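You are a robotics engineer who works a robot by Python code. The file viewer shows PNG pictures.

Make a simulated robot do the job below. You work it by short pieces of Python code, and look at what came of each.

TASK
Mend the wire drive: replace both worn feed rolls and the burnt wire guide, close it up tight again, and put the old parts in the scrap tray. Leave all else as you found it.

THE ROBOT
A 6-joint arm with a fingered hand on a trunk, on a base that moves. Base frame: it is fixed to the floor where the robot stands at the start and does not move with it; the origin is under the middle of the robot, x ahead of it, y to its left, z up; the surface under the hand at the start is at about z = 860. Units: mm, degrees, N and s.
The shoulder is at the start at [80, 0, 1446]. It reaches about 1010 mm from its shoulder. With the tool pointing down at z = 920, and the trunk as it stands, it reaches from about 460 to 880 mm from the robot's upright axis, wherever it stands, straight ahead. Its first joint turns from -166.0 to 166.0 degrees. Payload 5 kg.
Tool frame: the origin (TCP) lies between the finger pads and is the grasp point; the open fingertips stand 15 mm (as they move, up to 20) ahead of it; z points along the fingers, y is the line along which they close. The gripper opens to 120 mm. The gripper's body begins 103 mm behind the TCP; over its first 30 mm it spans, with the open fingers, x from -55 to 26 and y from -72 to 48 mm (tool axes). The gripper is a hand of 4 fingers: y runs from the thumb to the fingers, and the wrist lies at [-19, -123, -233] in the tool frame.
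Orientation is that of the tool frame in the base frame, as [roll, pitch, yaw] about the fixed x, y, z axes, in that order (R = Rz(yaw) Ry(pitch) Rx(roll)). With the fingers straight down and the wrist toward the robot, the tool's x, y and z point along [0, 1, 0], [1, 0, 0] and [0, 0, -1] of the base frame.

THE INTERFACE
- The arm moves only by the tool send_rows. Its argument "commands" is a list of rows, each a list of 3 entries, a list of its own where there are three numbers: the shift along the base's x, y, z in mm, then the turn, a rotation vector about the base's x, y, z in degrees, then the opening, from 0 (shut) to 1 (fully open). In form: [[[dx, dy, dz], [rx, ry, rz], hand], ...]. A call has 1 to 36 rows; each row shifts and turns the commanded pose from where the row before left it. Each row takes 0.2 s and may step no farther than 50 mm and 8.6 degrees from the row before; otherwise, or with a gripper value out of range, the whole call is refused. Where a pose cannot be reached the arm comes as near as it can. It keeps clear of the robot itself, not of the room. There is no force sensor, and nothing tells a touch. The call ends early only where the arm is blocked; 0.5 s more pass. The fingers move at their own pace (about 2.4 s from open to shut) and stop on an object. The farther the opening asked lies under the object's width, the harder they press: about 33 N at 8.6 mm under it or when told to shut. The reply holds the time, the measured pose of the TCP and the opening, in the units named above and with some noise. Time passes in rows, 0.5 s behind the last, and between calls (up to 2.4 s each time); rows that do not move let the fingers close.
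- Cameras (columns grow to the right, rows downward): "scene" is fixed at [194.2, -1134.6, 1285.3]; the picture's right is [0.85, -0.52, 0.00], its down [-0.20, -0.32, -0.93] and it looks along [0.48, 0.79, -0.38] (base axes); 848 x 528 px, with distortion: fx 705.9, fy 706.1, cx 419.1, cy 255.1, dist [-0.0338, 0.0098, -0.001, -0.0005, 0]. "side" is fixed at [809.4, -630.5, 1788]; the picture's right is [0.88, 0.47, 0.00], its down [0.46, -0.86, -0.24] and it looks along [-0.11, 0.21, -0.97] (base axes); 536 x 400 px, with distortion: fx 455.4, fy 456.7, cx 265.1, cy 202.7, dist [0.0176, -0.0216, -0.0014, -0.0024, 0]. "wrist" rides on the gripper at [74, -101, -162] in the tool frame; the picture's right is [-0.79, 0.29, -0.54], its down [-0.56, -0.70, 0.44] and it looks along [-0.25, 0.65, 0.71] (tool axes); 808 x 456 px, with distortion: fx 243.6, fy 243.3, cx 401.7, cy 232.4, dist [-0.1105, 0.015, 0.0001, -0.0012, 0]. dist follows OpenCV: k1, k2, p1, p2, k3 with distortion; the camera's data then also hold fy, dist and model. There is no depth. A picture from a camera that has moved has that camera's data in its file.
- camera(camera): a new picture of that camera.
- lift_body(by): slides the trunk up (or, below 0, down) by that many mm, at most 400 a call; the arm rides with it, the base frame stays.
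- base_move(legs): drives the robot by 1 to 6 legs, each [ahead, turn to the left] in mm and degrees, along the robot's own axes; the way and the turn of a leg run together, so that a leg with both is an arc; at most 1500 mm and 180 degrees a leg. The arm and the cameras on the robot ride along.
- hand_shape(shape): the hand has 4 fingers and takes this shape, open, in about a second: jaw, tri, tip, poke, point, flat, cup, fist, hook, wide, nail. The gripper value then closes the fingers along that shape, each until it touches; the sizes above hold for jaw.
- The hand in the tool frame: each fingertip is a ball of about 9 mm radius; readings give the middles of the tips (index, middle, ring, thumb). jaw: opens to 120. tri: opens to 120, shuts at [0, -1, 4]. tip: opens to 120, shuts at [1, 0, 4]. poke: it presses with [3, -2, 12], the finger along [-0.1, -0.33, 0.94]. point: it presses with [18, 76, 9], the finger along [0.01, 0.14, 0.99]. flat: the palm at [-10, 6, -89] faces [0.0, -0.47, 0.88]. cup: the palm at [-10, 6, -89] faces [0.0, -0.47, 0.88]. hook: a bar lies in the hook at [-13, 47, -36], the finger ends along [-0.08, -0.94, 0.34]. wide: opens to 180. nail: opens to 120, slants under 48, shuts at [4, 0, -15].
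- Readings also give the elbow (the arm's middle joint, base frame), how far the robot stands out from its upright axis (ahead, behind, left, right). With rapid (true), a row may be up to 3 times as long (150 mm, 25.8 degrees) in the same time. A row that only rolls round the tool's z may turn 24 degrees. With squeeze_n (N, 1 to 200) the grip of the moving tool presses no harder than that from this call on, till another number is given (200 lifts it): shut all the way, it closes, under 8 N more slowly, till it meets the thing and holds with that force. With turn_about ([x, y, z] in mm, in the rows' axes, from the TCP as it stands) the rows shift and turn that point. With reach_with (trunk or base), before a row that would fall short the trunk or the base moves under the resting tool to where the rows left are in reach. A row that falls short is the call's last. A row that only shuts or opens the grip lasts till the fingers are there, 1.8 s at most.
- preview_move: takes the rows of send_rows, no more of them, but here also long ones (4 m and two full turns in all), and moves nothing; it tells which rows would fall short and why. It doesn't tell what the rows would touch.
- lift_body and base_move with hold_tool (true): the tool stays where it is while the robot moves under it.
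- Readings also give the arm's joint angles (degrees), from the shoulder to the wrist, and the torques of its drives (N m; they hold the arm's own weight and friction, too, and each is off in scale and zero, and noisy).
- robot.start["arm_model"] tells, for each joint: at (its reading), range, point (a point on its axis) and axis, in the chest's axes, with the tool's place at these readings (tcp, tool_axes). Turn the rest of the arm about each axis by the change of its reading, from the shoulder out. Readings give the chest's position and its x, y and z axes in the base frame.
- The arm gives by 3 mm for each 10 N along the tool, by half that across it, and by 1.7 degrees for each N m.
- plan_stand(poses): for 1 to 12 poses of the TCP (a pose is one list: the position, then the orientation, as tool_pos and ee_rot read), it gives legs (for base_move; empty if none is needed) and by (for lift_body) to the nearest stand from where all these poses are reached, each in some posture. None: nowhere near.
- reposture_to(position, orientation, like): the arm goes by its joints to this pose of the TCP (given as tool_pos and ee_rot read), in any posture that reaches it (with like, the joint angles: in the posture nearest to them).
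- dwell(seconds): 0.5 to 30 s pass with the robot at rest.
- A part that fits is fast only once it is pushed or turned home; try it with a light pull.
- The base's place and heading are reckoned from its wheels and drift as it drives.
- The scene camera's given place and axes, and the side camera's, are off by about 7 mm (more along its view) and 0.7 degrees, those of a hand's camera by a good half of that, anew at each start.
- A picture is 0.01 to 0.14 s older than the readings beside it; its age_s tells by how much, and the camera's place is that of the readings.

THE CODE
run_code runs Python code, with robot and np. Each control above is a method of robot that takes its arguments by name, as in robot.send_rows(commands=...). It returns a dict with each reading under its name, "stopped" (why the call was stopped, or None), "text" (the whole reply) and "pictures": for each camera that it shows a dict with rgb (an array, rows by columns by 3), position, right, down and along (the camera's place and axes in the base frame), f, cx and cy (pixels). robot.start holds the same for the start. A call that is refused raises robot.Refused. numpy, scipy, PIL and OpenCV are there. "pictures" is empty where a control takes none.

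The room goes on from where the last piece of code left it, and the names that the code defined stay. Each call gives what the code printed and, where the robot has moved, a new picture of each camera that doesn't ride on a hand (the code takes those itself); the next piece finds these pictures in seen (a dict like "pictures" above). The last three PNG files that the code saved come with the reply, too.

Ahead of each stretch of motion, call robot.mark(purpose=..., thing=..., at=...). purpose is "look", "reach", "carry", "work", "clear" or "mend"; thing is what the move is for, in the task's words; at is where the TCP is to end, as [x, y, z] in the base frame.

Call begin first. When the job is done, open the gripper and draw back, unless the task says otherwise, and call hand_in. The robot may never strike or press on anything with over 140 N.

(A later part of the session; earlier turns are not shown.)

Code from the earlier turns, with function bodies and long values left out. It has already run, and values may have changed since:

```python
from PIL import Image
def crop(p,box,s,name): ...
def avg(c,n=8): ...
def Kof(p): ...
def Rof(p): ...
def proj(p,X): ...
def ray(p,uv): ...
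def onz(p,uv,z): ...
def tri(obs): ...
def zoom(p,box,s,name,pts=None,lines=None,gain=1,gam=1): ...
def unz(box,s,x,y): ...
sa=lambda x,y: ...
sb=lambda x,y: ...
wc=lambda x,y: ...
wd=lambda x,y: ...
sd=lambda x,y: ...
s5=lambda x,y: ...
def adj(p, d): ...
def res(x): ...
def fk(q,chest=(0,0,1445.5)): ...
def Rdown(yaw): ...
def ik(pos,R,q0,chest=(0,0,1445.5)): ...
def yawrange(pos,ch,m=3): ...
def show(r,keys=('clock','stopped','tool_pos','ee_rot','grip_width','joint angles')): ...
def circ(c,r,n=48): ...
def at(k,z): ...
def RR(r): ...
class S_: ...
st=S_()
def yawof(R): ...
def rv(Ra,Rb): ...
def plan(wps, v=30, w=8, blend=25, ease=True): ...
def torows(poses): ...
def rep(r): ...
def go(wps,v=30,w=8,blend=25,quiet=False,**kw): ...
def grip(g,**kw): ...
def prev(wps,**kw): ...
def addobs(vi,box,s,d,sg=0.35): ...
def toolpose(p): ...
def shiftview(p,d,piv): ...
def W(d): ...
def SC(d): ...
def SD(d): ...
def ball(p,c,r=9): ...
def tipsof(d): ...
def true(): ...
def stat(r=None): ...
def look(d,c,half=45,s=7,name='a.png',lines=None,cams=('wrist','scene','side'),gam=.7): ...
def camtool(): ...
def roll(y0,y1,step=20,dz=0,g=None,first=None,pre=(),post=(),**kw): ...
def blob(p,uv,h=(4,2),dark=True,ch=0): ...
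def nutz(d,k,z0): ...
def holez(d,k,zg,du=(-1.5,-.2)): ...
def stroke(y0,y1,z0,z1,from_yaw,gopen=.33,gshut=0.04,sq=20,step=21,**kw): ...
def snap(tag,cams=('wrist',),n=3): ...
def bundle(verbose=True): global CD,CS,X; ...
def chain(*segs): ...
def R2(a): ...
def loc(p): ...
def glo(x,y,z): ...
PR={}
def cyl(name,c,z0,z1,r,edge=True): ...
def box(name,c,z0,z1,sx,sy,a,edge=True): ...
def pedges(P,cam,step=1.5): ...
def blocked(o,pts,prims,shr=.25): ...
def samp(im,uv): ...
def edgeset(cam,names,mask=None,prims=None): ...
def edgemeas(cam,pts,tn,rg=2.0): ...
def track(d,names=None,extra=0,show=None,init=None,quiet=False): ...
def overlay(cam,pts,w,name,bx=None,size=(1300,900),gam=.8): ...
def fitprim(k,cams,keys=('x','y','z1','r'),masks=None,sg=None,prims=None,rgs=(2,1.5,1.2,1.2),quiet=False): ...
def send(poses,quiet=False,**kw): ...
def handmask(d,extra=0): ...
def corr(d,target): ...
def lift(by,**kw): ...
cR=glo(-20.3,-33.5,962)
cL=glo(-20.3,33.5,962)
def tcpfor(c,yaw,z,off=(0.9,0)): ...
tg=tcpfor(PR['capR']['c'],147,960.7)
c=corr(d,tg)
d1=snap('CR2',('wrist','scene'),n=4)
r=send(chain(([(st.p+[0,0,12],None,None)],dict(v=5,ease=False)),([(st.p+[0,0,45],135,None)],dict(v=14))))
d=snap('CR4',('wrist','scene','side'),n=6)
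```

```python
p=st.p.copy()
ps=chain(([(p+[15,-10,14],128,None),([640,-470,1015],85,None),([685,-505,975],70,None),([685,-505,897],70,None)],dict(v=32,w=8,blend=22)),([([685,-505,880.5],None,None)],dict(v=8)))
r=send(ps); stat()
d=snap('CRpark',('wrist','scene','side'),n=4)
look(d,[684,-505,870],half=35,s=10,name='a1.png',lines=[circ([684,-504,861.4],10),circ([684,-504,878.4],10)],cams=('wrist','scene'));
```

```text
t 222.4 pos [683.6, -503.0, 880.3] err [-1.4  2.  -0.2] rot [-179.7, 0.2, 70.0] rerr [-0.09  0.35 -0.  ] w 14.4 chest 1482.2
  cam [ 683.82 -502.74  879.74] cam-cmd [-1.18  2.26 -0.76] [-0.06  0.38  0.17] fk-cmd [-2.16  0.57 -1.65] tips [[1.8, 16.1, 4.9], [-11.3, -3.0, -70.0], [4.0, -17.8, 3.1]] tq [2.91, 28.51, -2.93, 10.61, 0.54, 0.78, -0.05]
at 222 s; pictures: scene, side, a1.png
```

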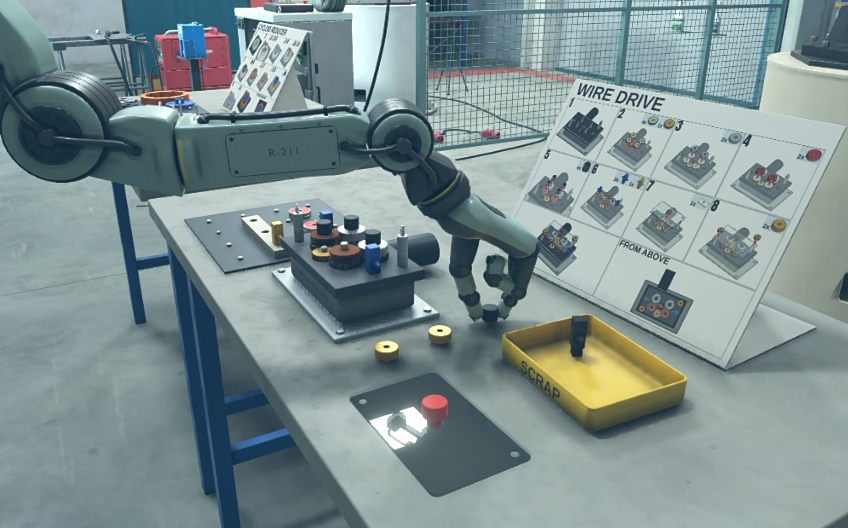

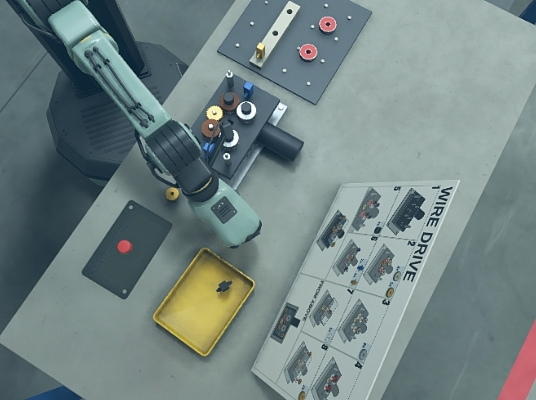

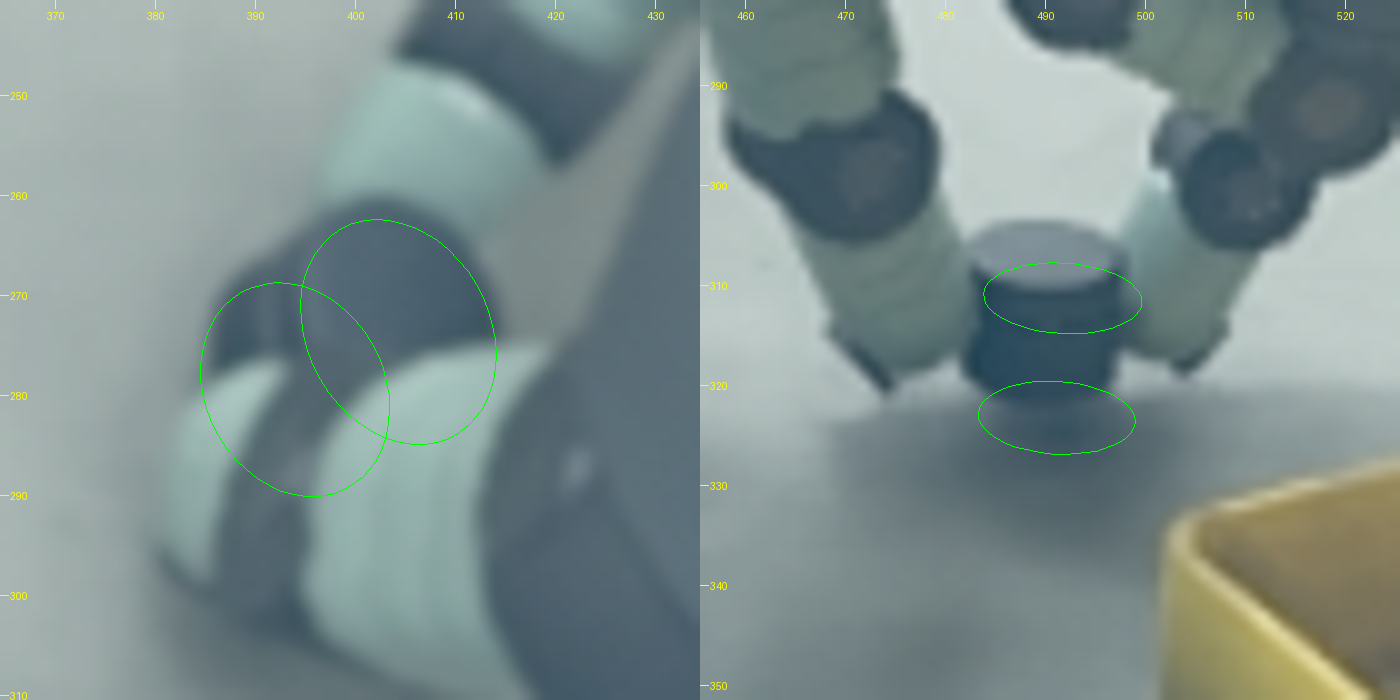

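```python
r=send(chain(([(st.p+[0,0,-4.3],None,None)],dict(v=4)),('wait',1),('g',.30)),quiet=True)
capRpark=st.p.copy()
cyl('shaftR',PR['rollR']['c'],933,954,4.9)
robot.mark(purpose='reach',thing='right worn feed roll',at=[546.5,-366.8,946])
b=np.array([-1.4,.8,-.9]); yR=158
tg=tcpfor(PR['rollR']['c'],yR,946.3,(0.6,0))
p=st.p.copy()
ps=chain(([(p+[0,0,40],70,None),([650,-470,1020],90,.36),(np.r_[tg[:2],1020]-b,152,.42),(np.r_[tg[:2],980]-b,yR,.42)],dict(v=32,w=8,blend=22)))
r=send(ps); print(r['fingertips'])
d=snap('RR0',('wrist','scene','side'),n=5); track(d,show='a1.png')
```

```text
t 228.1 pos [547.9, -366.3, 980.5] err [-0.58  1.54 -0.4 ] rot [-179.9, 0.0, 157.9] rerr [-0.09  0.04 -0.1 ] w 49.8 chest 1482.2
[[0.2, 33.5, 5.2], [-11.6, -4.8, -55.3], [-32.6, -8.9, -64.9], [-1.2, -34.5, 3.7]]
RR0 true [ 548.43 -367.38  980.64] true-cmd [-0.04  0.46 -0.26] drot [-0.    0.   -0.01] n 562 mad 0.32
at 228 s; pictures: scene, side, a1.png
```

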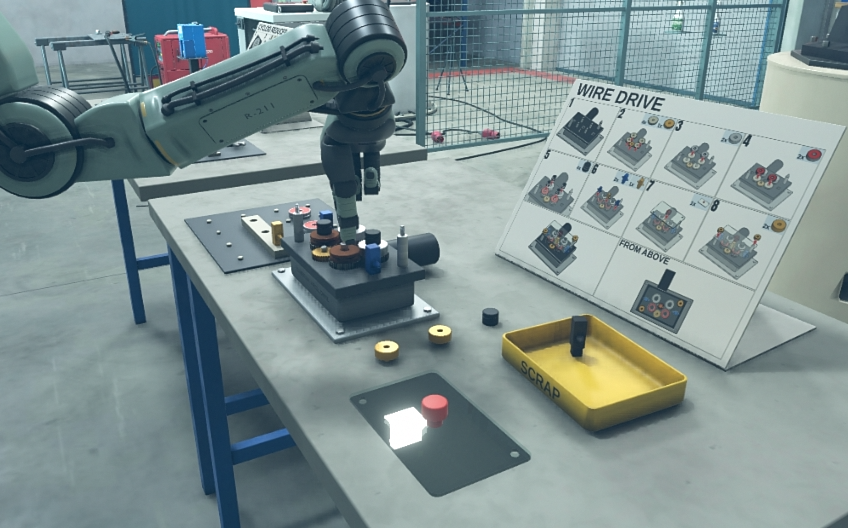

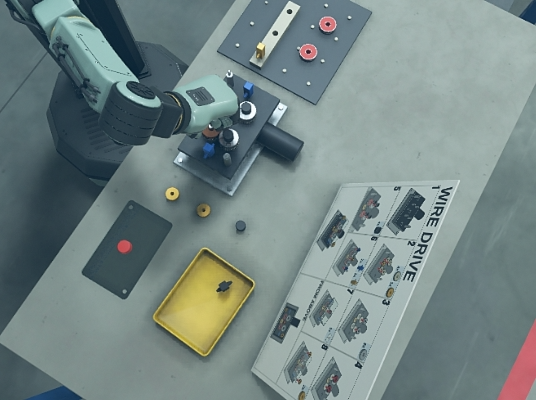

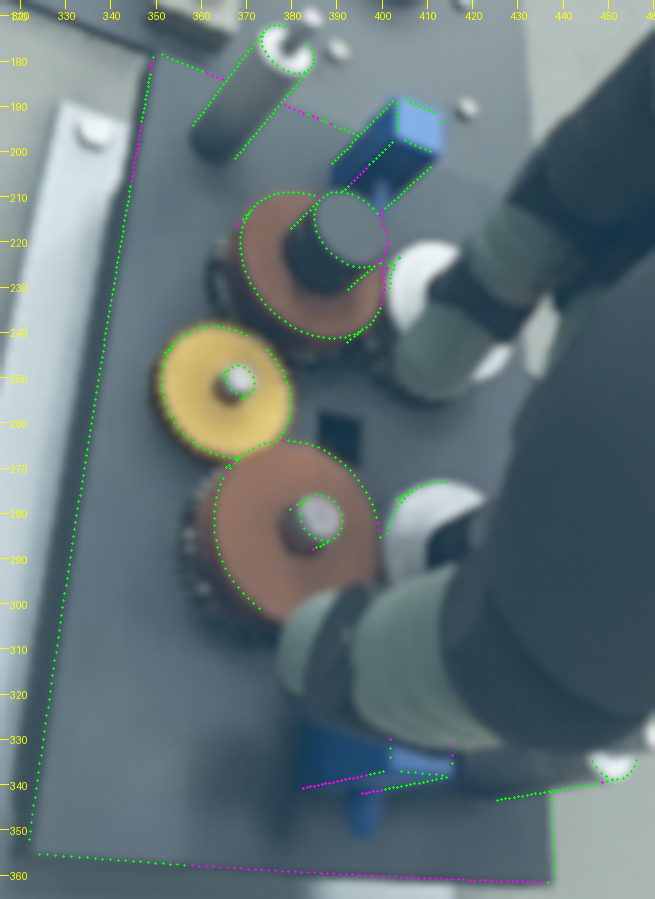

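```python
tg=tcpfor(PR['rollR']['c'],yR,946.5,(0.1,0)); c=corr(d,tg)
r=go([(np.r_[c[:2],c[2]+20],yR,.41),(c,yR,.41)],v=9,blend=4); print(r['fingertips'])
d=snap('RR1',('wrist','scene'),n=4); track(d); print(tg)
look(d,cR+[0,0,-15],half=45,s=8,name='a2.png',cams=('wrist','scene'));
```

```text
t 229.4 pos [546.8, -365.8, 945.5] err [ 0.15  1.51 -1.26] rot [-179.7, 0.0, 157.8] rerr [-0.28  0.11 -0.2 ] w 49.8 chest 1482.2
[[0.2, 33.5, 5.2], [-11.6, -4.8, -55.3], [-32.6, -8.9, -64.9], [-1.2, -34.5, 3.7]]
RR1 true [ 546.3  -366.72  945.9 ] true-cmd [-0.35  0.58 -0.87] drot [-0.    0.   -0.01] n 427 mad 0.32
[ 546.61 -366.85  946.5 ]
at 229 s; pictures: scene, side, a2.png
```

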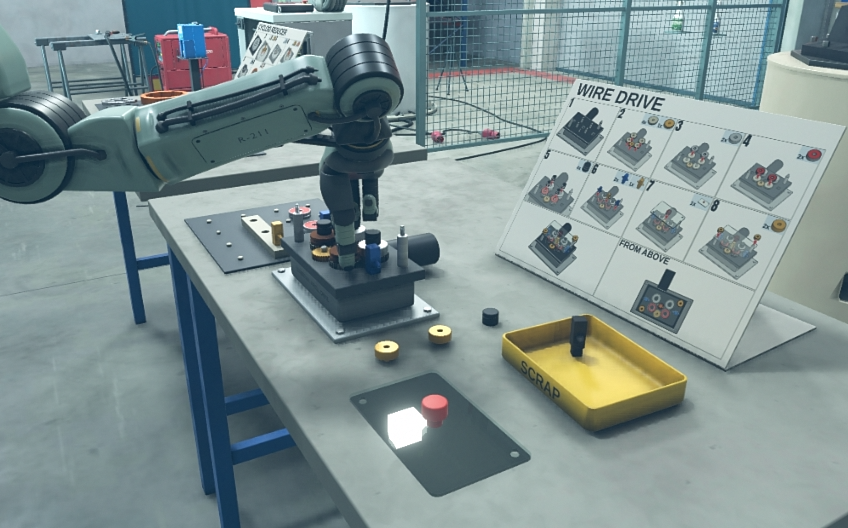

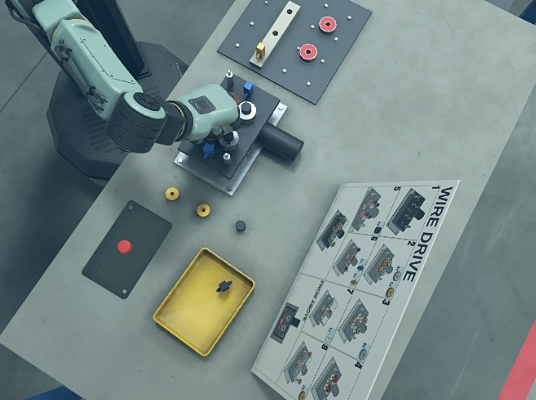

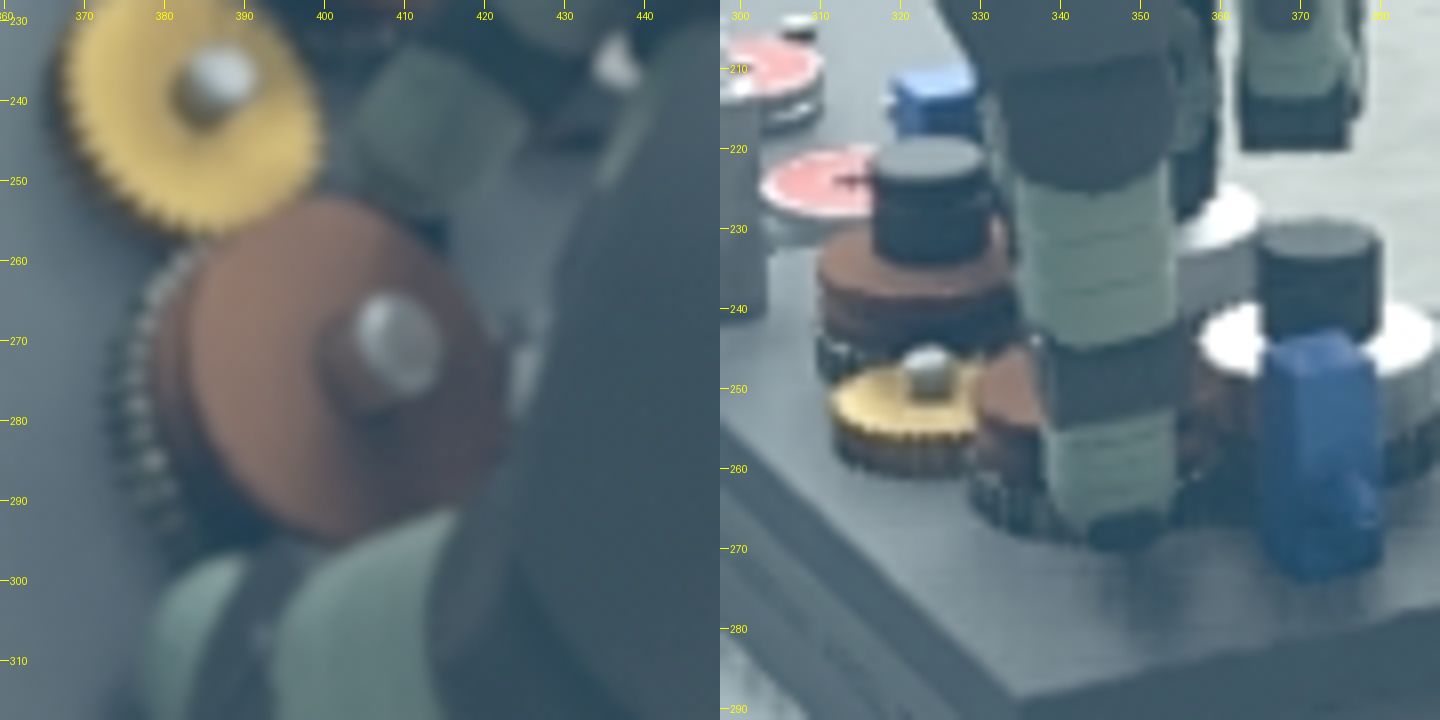

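```python
r=grip(0.0,squeeze_n=18); print(r['fingertips'])
d1=snap('RR2',('wrist','scene'),n=4); track(d1,extra=30); dRR2=d1
robot.mark(purpose='carry',thing='right worn feed roll',at=[678,-615,878])
r=go([(st.p+[0,0,8],None,None)],v=3); print(r['fingertips'])
d=snap('RR3',('wrist','scene'),n=4); track(d,extra=30)
Image.fromarray(np.vstack([look(x,cR+[0,0,-15],half=35,s=9,name=None,cams=('wrist','scene')) for x in (d1,d)])).save('a1.png')
```

```text
t 230.7 pos [547.1, -365.7, 945.6] err [ 0.45  1.61 -1.16] rot [-179.8, 0.0, 157.8] rerr [-0.19  0.08 -0.2 ] w 34.8 chest 1482.2
[[2.0, 23.9, 4.9], [-11.0, -5.2, -57.3], [-33.0, -8.9, -67.9], [-0.2, -28.8, 3.4]]
RR2 true [ 546.54 -366.61  946.07] true-cmd [-0.12  0.7  -0.69] drot [-0.  0.  0.] n 366 mad 0.33
t 231.8 pos [547.0, -365.0, 952.8] err [ 0.35  2.31 -1.96] rot [-179.7, 0.0, 157.8] rerr [-0.28  0.11 -0.2 ] w 33.5 chest 1482.5
[[2.0, 23.9, 4.9], [-11.5, -3.9, -67.9], [-32.8, -6.2, -76.9], [-1.1, -26.5, 3.3]]
RR3 true [ 545.51 -366.48  952.83] true-cmd [-1.14  0.83 -1.93] drot [-0.    0.   -0.01] n 382 mad 0.4
at 232 s; pictures: scene, side, a1.png
```

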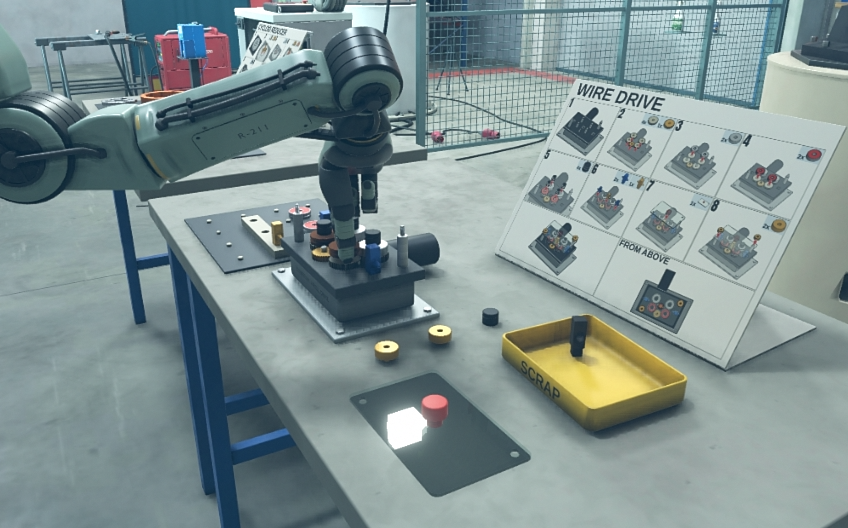

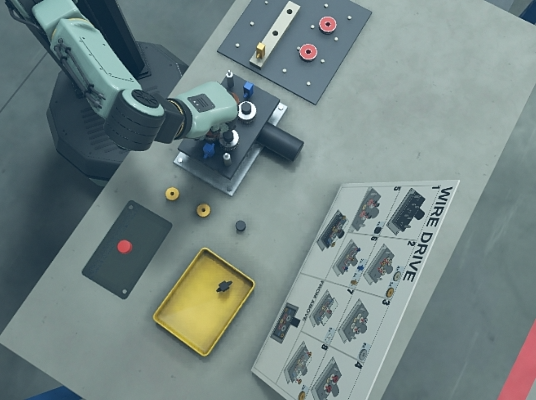

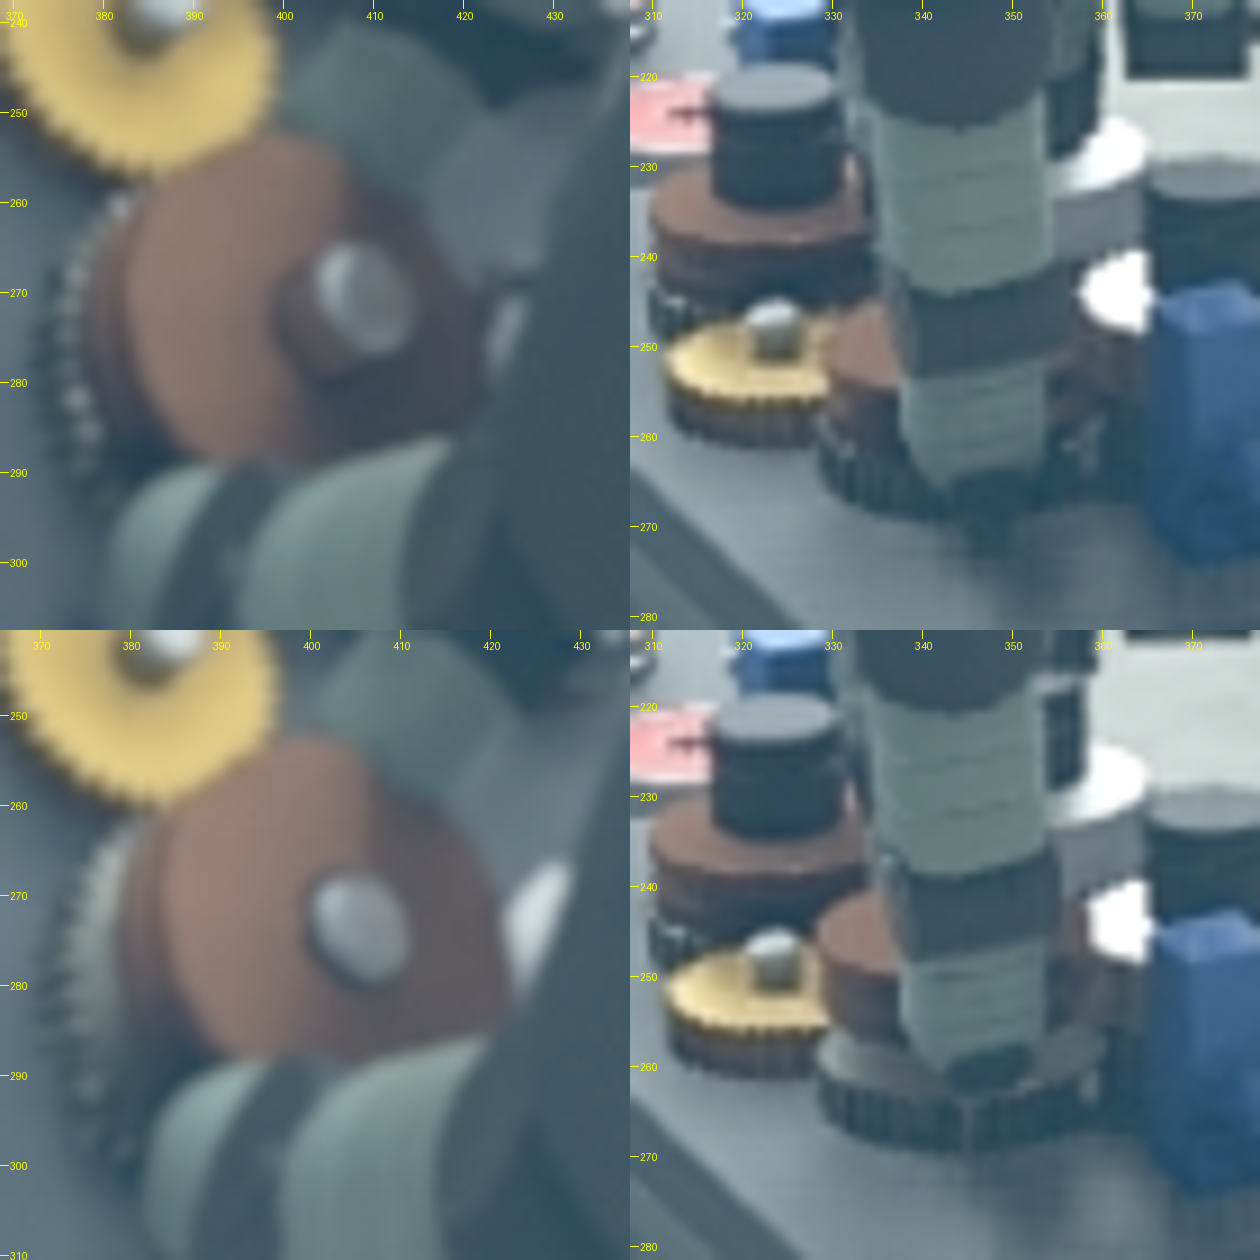

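```python
p=st.p.copy()
ps=chain(([(p+[0,0,18],None,None)],dict(v=5,ease=False)),([(p+[0,0,72],146,None),([620,-520,1015],85,None),([690,-706,965],52,None)],dict(v=32,w=8,blend=22)))
r=send(ps); print(r['fingertips'],r['joint angles'])
r=lift(-66)
r=go([([690,-706,881],52,None)],v=8); stat()
d=snap('RRtray',('wrist','scene','side'),n=4)
look(d,[689,-705,870],half=55,s=7,name='a1.png',lines=[circ([689,-705,863.5],20),circ([689,-705,875.2],20)],cams=('wrist','scene'));
```

```text
t 236.5 pos [689.9, -703.8, 966.2] err [-0.1  2.2  1.2] rot [-179.8, 0.2, 52.1] rerr [-0.03  0.28  0.1 ] w 33.7 chest 1482.4
[[2.0, 23.9, 4.9], [-11.5, -3.3, -69.1], [-33.7, -5.1, -78.0], [1.1, -26.7, 2.3]] [-5.7, 45.0, 0.0, 47.7, -1.8, -56.1, 2.6]
t 237.9 pos [689.0, -704.5, 899.8] err [-1.   1.5  0.8] rot [-179.8, 0.3, 52.1] rerr [-0.11  0.34  0.1 ] w 34.0 chest 1416.6
t 239.1 pos [689.8, -704.0, 880.5] err [-0.2  2.  -0.5] rot [-179.8, 0.3, 52.1] rerr [-0.11  0.34  0.1 ] w 33.8 chest 1416.6
  cam [ 689.58 -702.77  881.06] cam-cmd [-0.42  3.23  0.06] [0.04 0.45 0.2 ] fk-cmd [-0.88  0.98 -0.62] tips [[1.1, 23.7, 3.8], [-11.5, -3.3, -69.1], [-0.4, -26.6, 3.4]] tq [3.28, 35.96, -2.87, 10.75, 0.34, 1.07, -0.07]
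at 239 s; pictures: scene, side, a1.png
```

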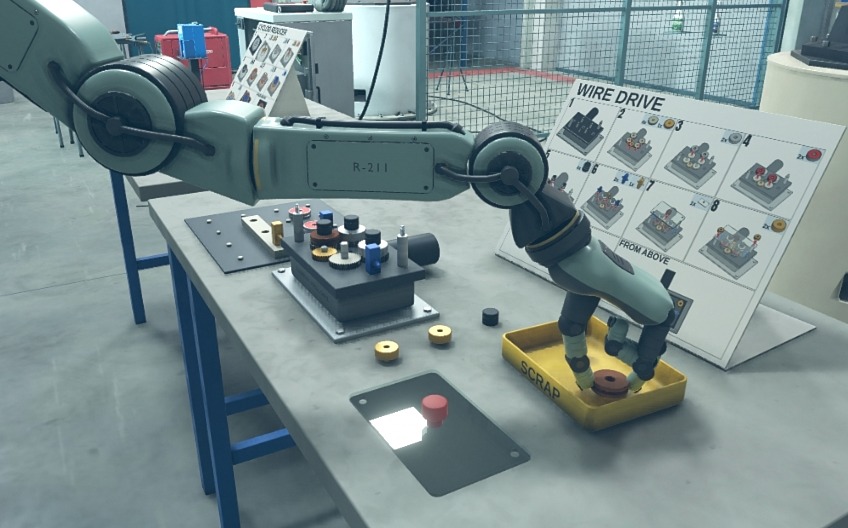

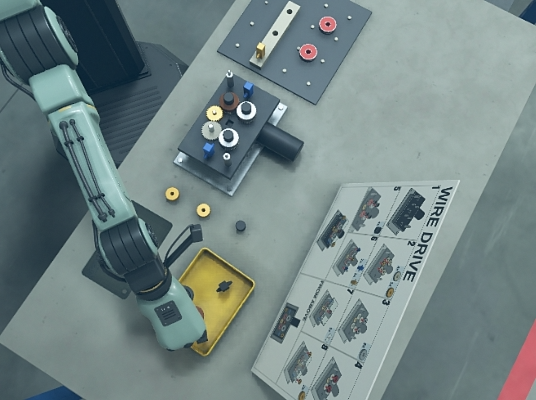

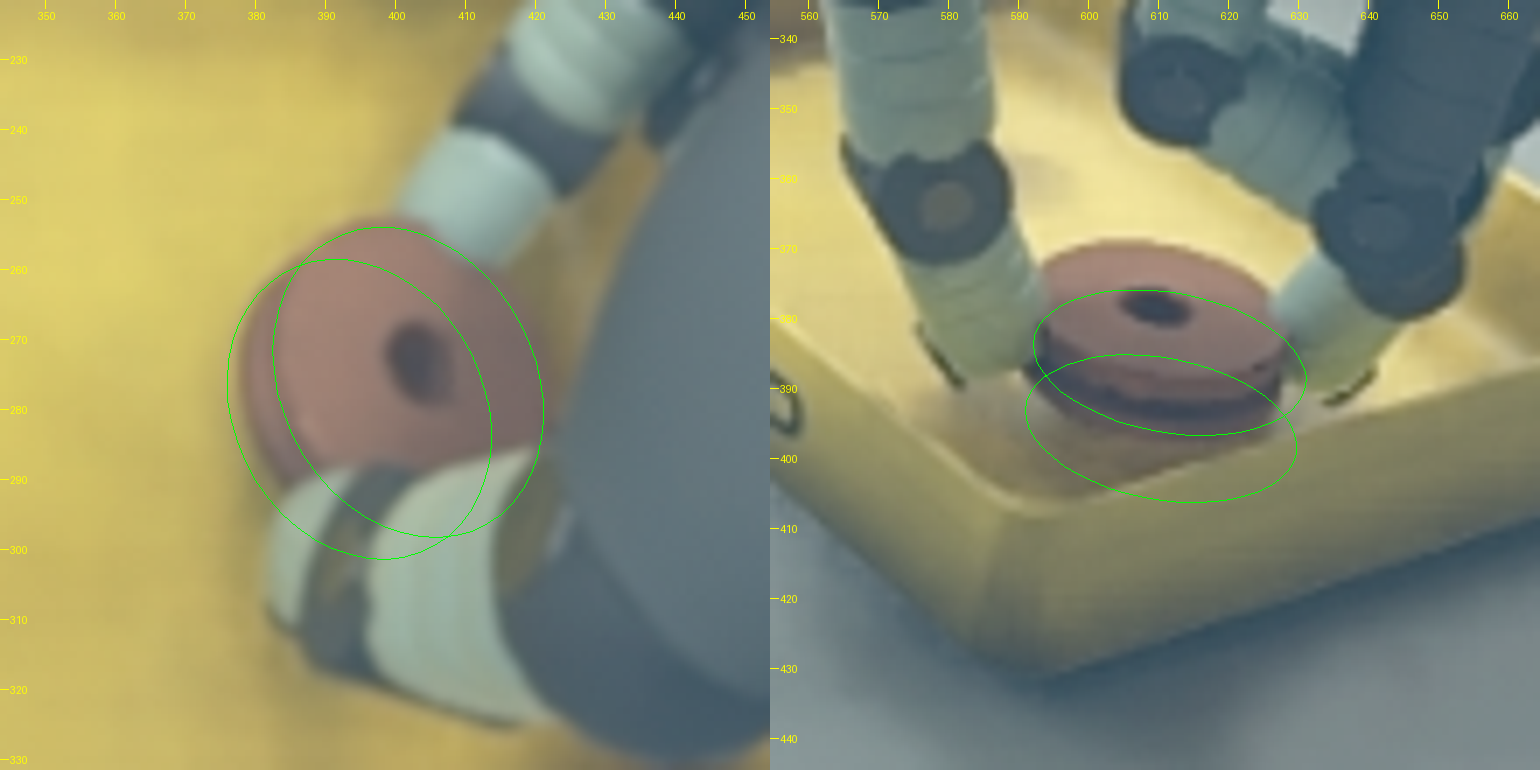

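```python
r=send(chain(([(st.p+[0,0,-4.2],None,None)],dict(v=4)),('wait',1),('g',.42)),quiet=True)
PR.pop('rollR'); PR['gearR'].update(z1=933.3,c=PR['shaftR']['c'].copy())
robot.mark(purpose='clear',thing='right worn feed roll',at=[690,-706,977])
r=lift(100)
robot.mark(purpose='reach',thing='cap of the left feed roll',at=[549.5,-299.6,960])
b=np.array([-.8,.8,-.6]); yC=133
tg=tcpfor(PR['capL']['c'],yC,960.7,(1.2,0))
p=st.p.copy()
ps=chain(([([610,-480,1025],90,.3),(np.r_[tg[:2],1025]-b,130,.27),(np.r_[tg[:2],984]-b,yC,.27)],dict(v=34,w=8,blend=22)))
r=send(ps); print(r['fingertips'])
d=snap('CL0',('wrist','scene','side'),n=5); track(d,show='a1.png')
```

```text
t 243.1 pos [690.5, -704.4, 976.1] err [ 0.5  1.6 -0.7] rot [-179.7, 0.3, 52.1] rerr [-0.05  0.42  0.1 ] w 49.5 chest 1515.2
t 246.4 pos [551.4, -297.8, 984.5] err [ 0.33  3.48 -0.1 ] rot [-179.7, 0.0, 133.2] rerr [-0.2   0.22  0.2 ] w 32.7 chest 1515.2
[[1.4, 25.2, 4.6], [-11.1, -3.9, -55.3], [-32.8, -7.8, -65.9], [0.8, -25.8, 3.9]]
CL0 true [ 551.55 -299.79  984.31] true-cmd [ 0.48  1.49 -0.29] drot [ 0.01 -0.   -0.01] n 566 mad 0.33
at 246 s; pictures: scene, side, a1.png
```

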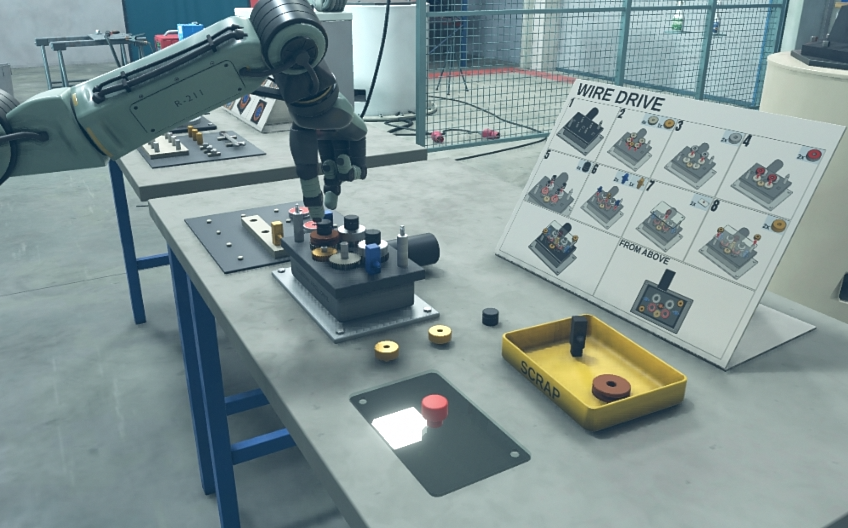

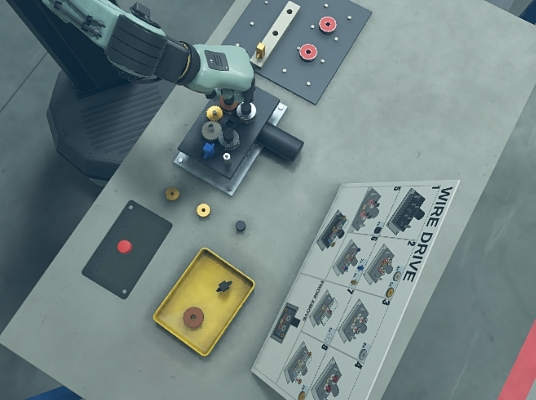

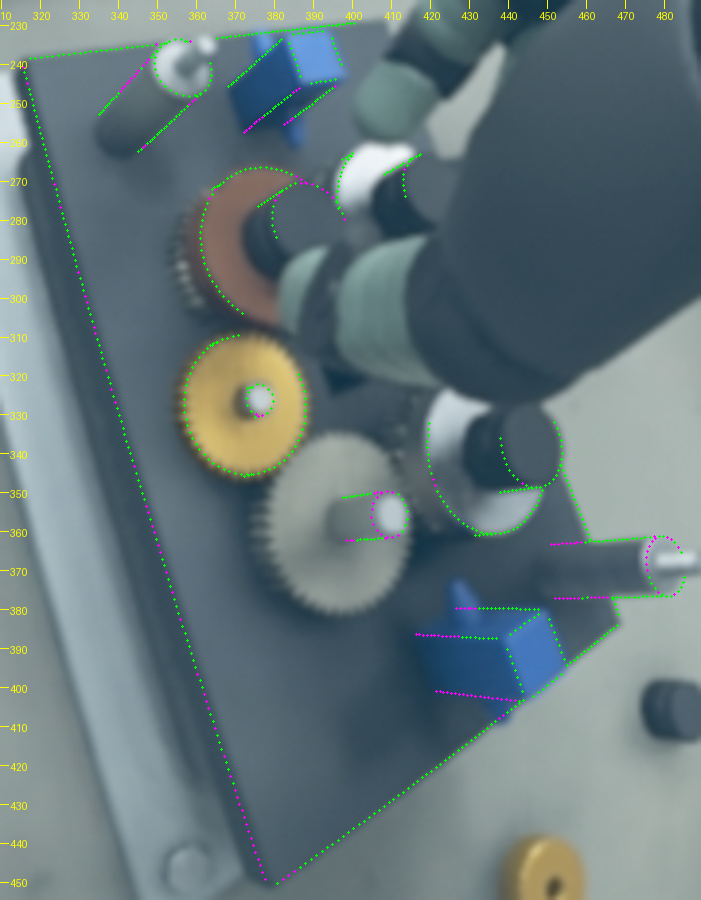

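```python
c=corr(d,tg)
r=go([(np.r_[c[:2],c[2]+14],yC,.27),(c,yC,.27)],v=9,blend=4,quiet=True)
d=snap('CL1',('wrist','scene'),n=4); t=track(d); print(tg)
assert np.linalg.norm((t-tg)[:2])<1.6
r=grip(0.0,squeeze_n=20); print(r['fingertips'])
d1=snap('CL2',('wrist','scene'),n=4); track(d1,extra=20)
robot.mark(purpose='carry',thing='cap of the left feed roll',at=[455,-485,877])
r=send(chain(([(st.p+[0,0,4],None,None)],dict(v=2,ease=False)),([(st.p+[0,0,14],None,None)],dict(v=5,ease=False)),([(st.p+[0,0,48],122,None)],dict(v=14)))); print(r['fingertips'])
capLP=PR.pop('capL'); cyl('shaftL',PR['rollL']['c'],933,954,4.9)
d=snap('CL4',('wrist','scene','side'),n=6); track(d,extra=26); dCL4=d
look(d,cL+[0,0,15],half=45,s=9,name='a1.png',cams=('wrist','scene'));
```

```text
CL1 true [ 549.91 -301.22  961.46] true-cmd [0.13 0.75 0.47] drot [ 0. -0. -0.] n 452 mad 0.33
[ 550.27 -300.48  960.7 ]
t 248.9 pos [549.7, -300.6, 960.7] err [-0.09  1.37 -0.29] rot [-179.9, 0.1, 133.1] rerr [-0.14  0.    0.1 ] w 18.3 chest 1515.2
[[1.5, 16.6, 4.5], [-11.2, -5.2, -62.5], [-32.9, -8.0, -70.8], [0.5, -15.4, 2.8]]
CL2 true [ 550.02 -301.44  961.3 ] true-cmd [0.23 0.53 0.31] drot [ 0.  0. -0.] n 447 mad 0.33
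t 250.9 pos [550.7, -299.9, 1010.2] err [0.91 2.07 1.21] rot [179.9, 0.2, 122.1] rerr [-0.12 -0.19  0.1 ] w 18.1 chest 1515.2
[[1.8, 16.9, 3.7], [-11.0, -3.0, -70.1], [-33.5, -4.9, -76.8], [0.5, -15.4, 2.8]]
CL4 true [ 550.4  -300.62 1009.76] true-cmd [0.61 1.34 0.77] drot [-0.   -0.    0.01] n 579 mad 0.32
at 251 s; pictures: scene, side, a1.png
```

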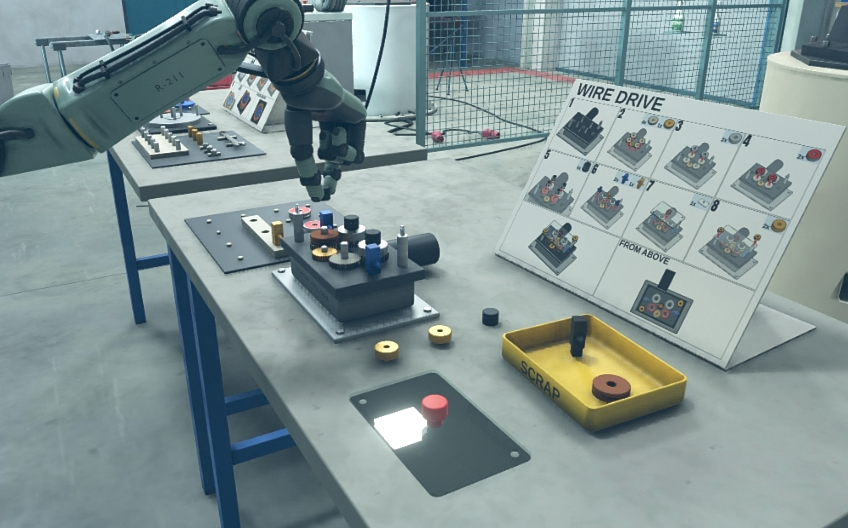

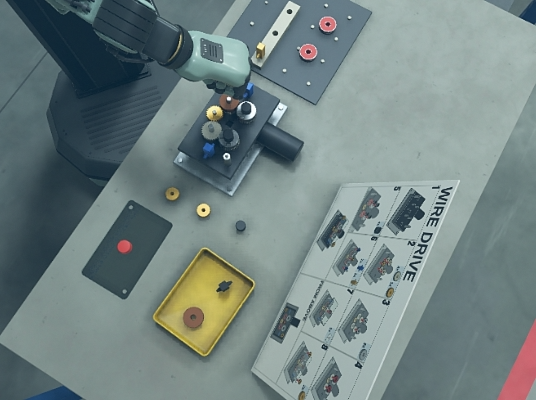

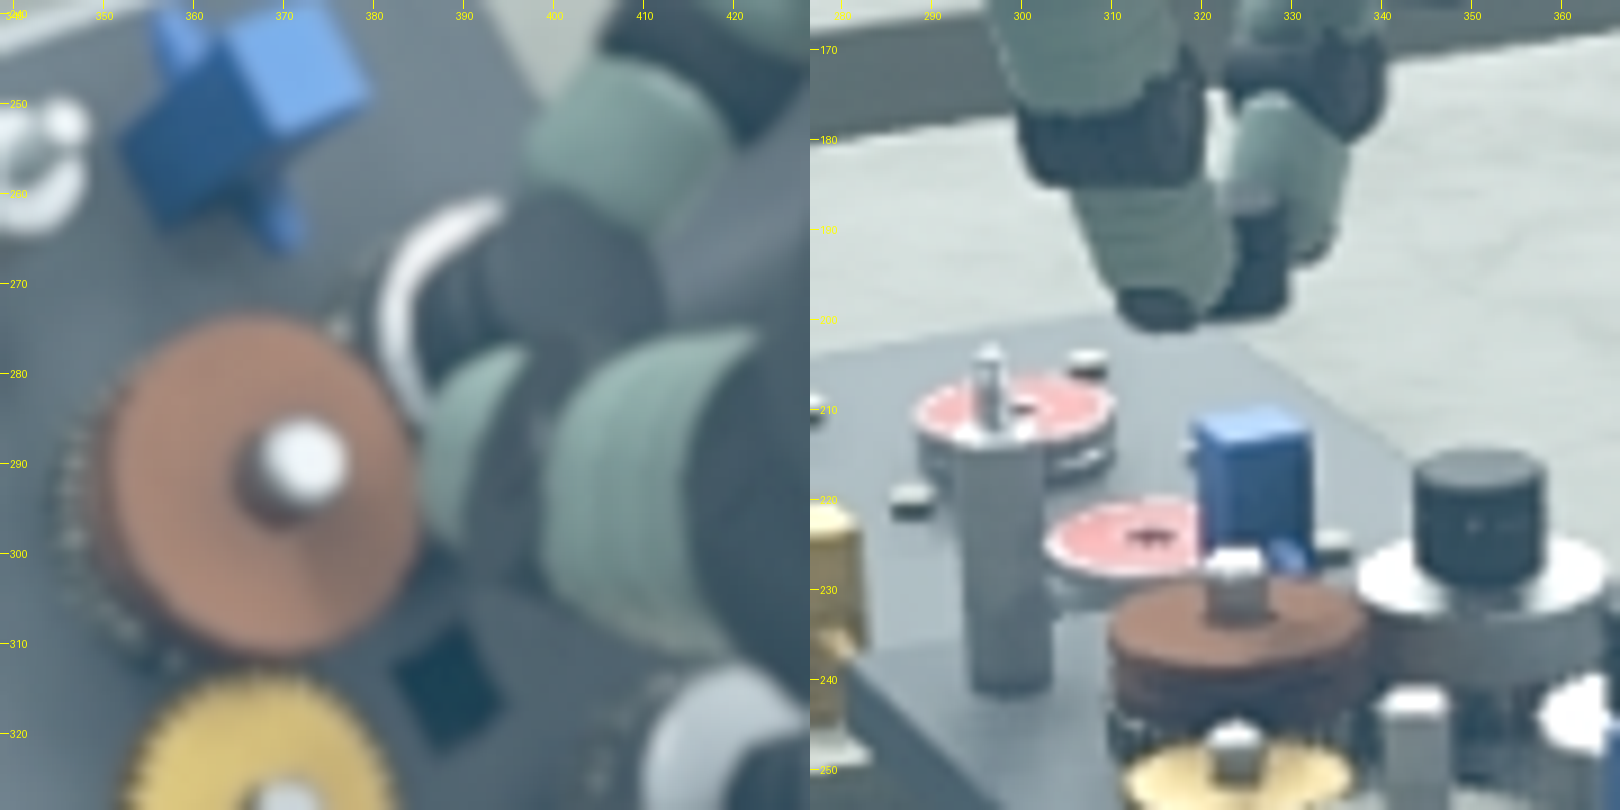

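```python
p=st.p.copy()
ps=chain(([(p+[-10,-25,8],117,None),([465,-460,1005],86,None),([452,-490,965],80,None),([452,-490,897],80,None)],dict(v=32,w=8,blend=22)),([([452,-490,880.5],None,None)],dict(v=8)))
r=send(ps); stat()
d=snap('CLpark',('wrist','scene','side'),n=4)
look(d,[452,-489,870],half=35,s=10,name='a1.png',lines=[circ([452,-487.5,861.4],10),circ([452,-487.5,878.4],10)],cams=('wrist','scene'));
```

```text
t 254.2 pos [451.9, -487.6, 881.0] err [-0.1  2.4  0.5] rot [-179.8, 0.1, 80.0] rerr [-0.06  0.21 -0.  ] w 18.0 chest 1515.2
  cam [ 451.7  -486.68  880.97] cam-cmd [-0.3   3.32  0.47] [-0.15  0.31  0.11] fk-cmd [0.54 2.69 1.01] tips [[1.8, 16.9, 3.7], [-11.0, -3.0, -70.1], [1.8, -15.9, 3.6]] tq [3.75, 14.04, -2.91, 10.89, 1.13, 0.59, 0.0]
at 254 s; pictures: scene, side, a1.png
```

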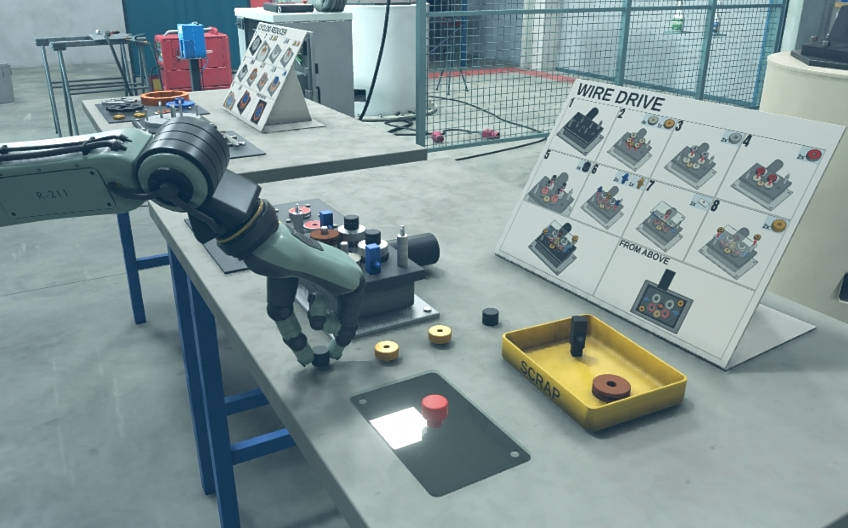

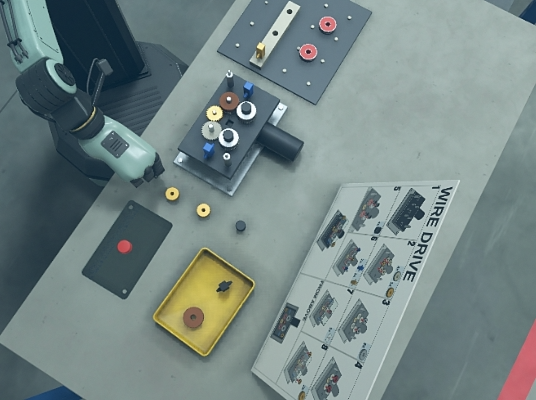

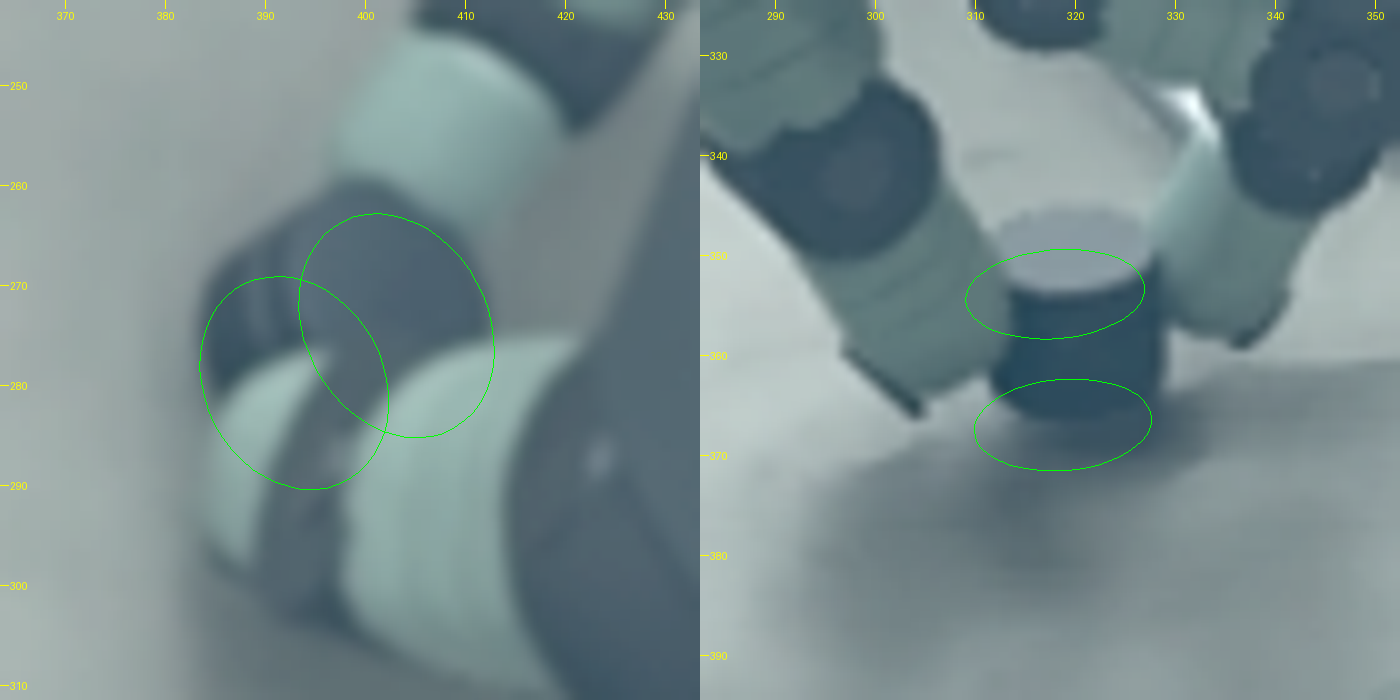

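```python
r=send(chain(([(st.p+[0,0,-3.9],None,None)],dict(v=4)),('wait',1),('g',.30)),quiet=True)
capLpark=st.p.copy()
robot.mark(purpose='reach',thing='left worn feed roll',at=[549.4,-299.7,947])
b=np.array([.2,1.2,.2]); yL=180.5
tg=tcpfor(PR['rollL']['c'],yL,947.2,(0.1,0))
p=st.p.copy()
ps=chain(([(p+[0,0,40],80,None),([460,-465,1015],95,.36),(np.r_[tg[:2],1012]-b,168,.41),(np.r_[tg[:2],982]-b,yL,.41)],dict(v=32,w=8,blend=22)))
r=send(ps); print(r['fingertips'],r['joint angles'])
d=snap('RL0',('wrist','scene','side'),n=5); track(d,show='a1.png'); dRL0=d
```

```text
t 260.3 pos [547.7, -299.2, 982.7] err [-1.51  1.68  0.9 ] rot [-179.8, 0.1, -179.4] rerr [-0.2 -0.1  0.1] w 45.9 chest 1515.2
[[0.8, 33.2, 4.4], [-11.8, -4.1, -55.7], [-33.2, -8.3, -65.5], [-0.8, -33.9, 3.7]] [-24.3, 24.8, 0.0, 80.8, 38.3, -113.0, -94.6]
RL0 true [ 548.88 -299.06  981.75] true-cmd [-0.33  1.83 -0.05] drot [ 0.   -0.01  0.01] n 563 mad 0.34
at 260 s; pictures: scene, side, a1.png
```

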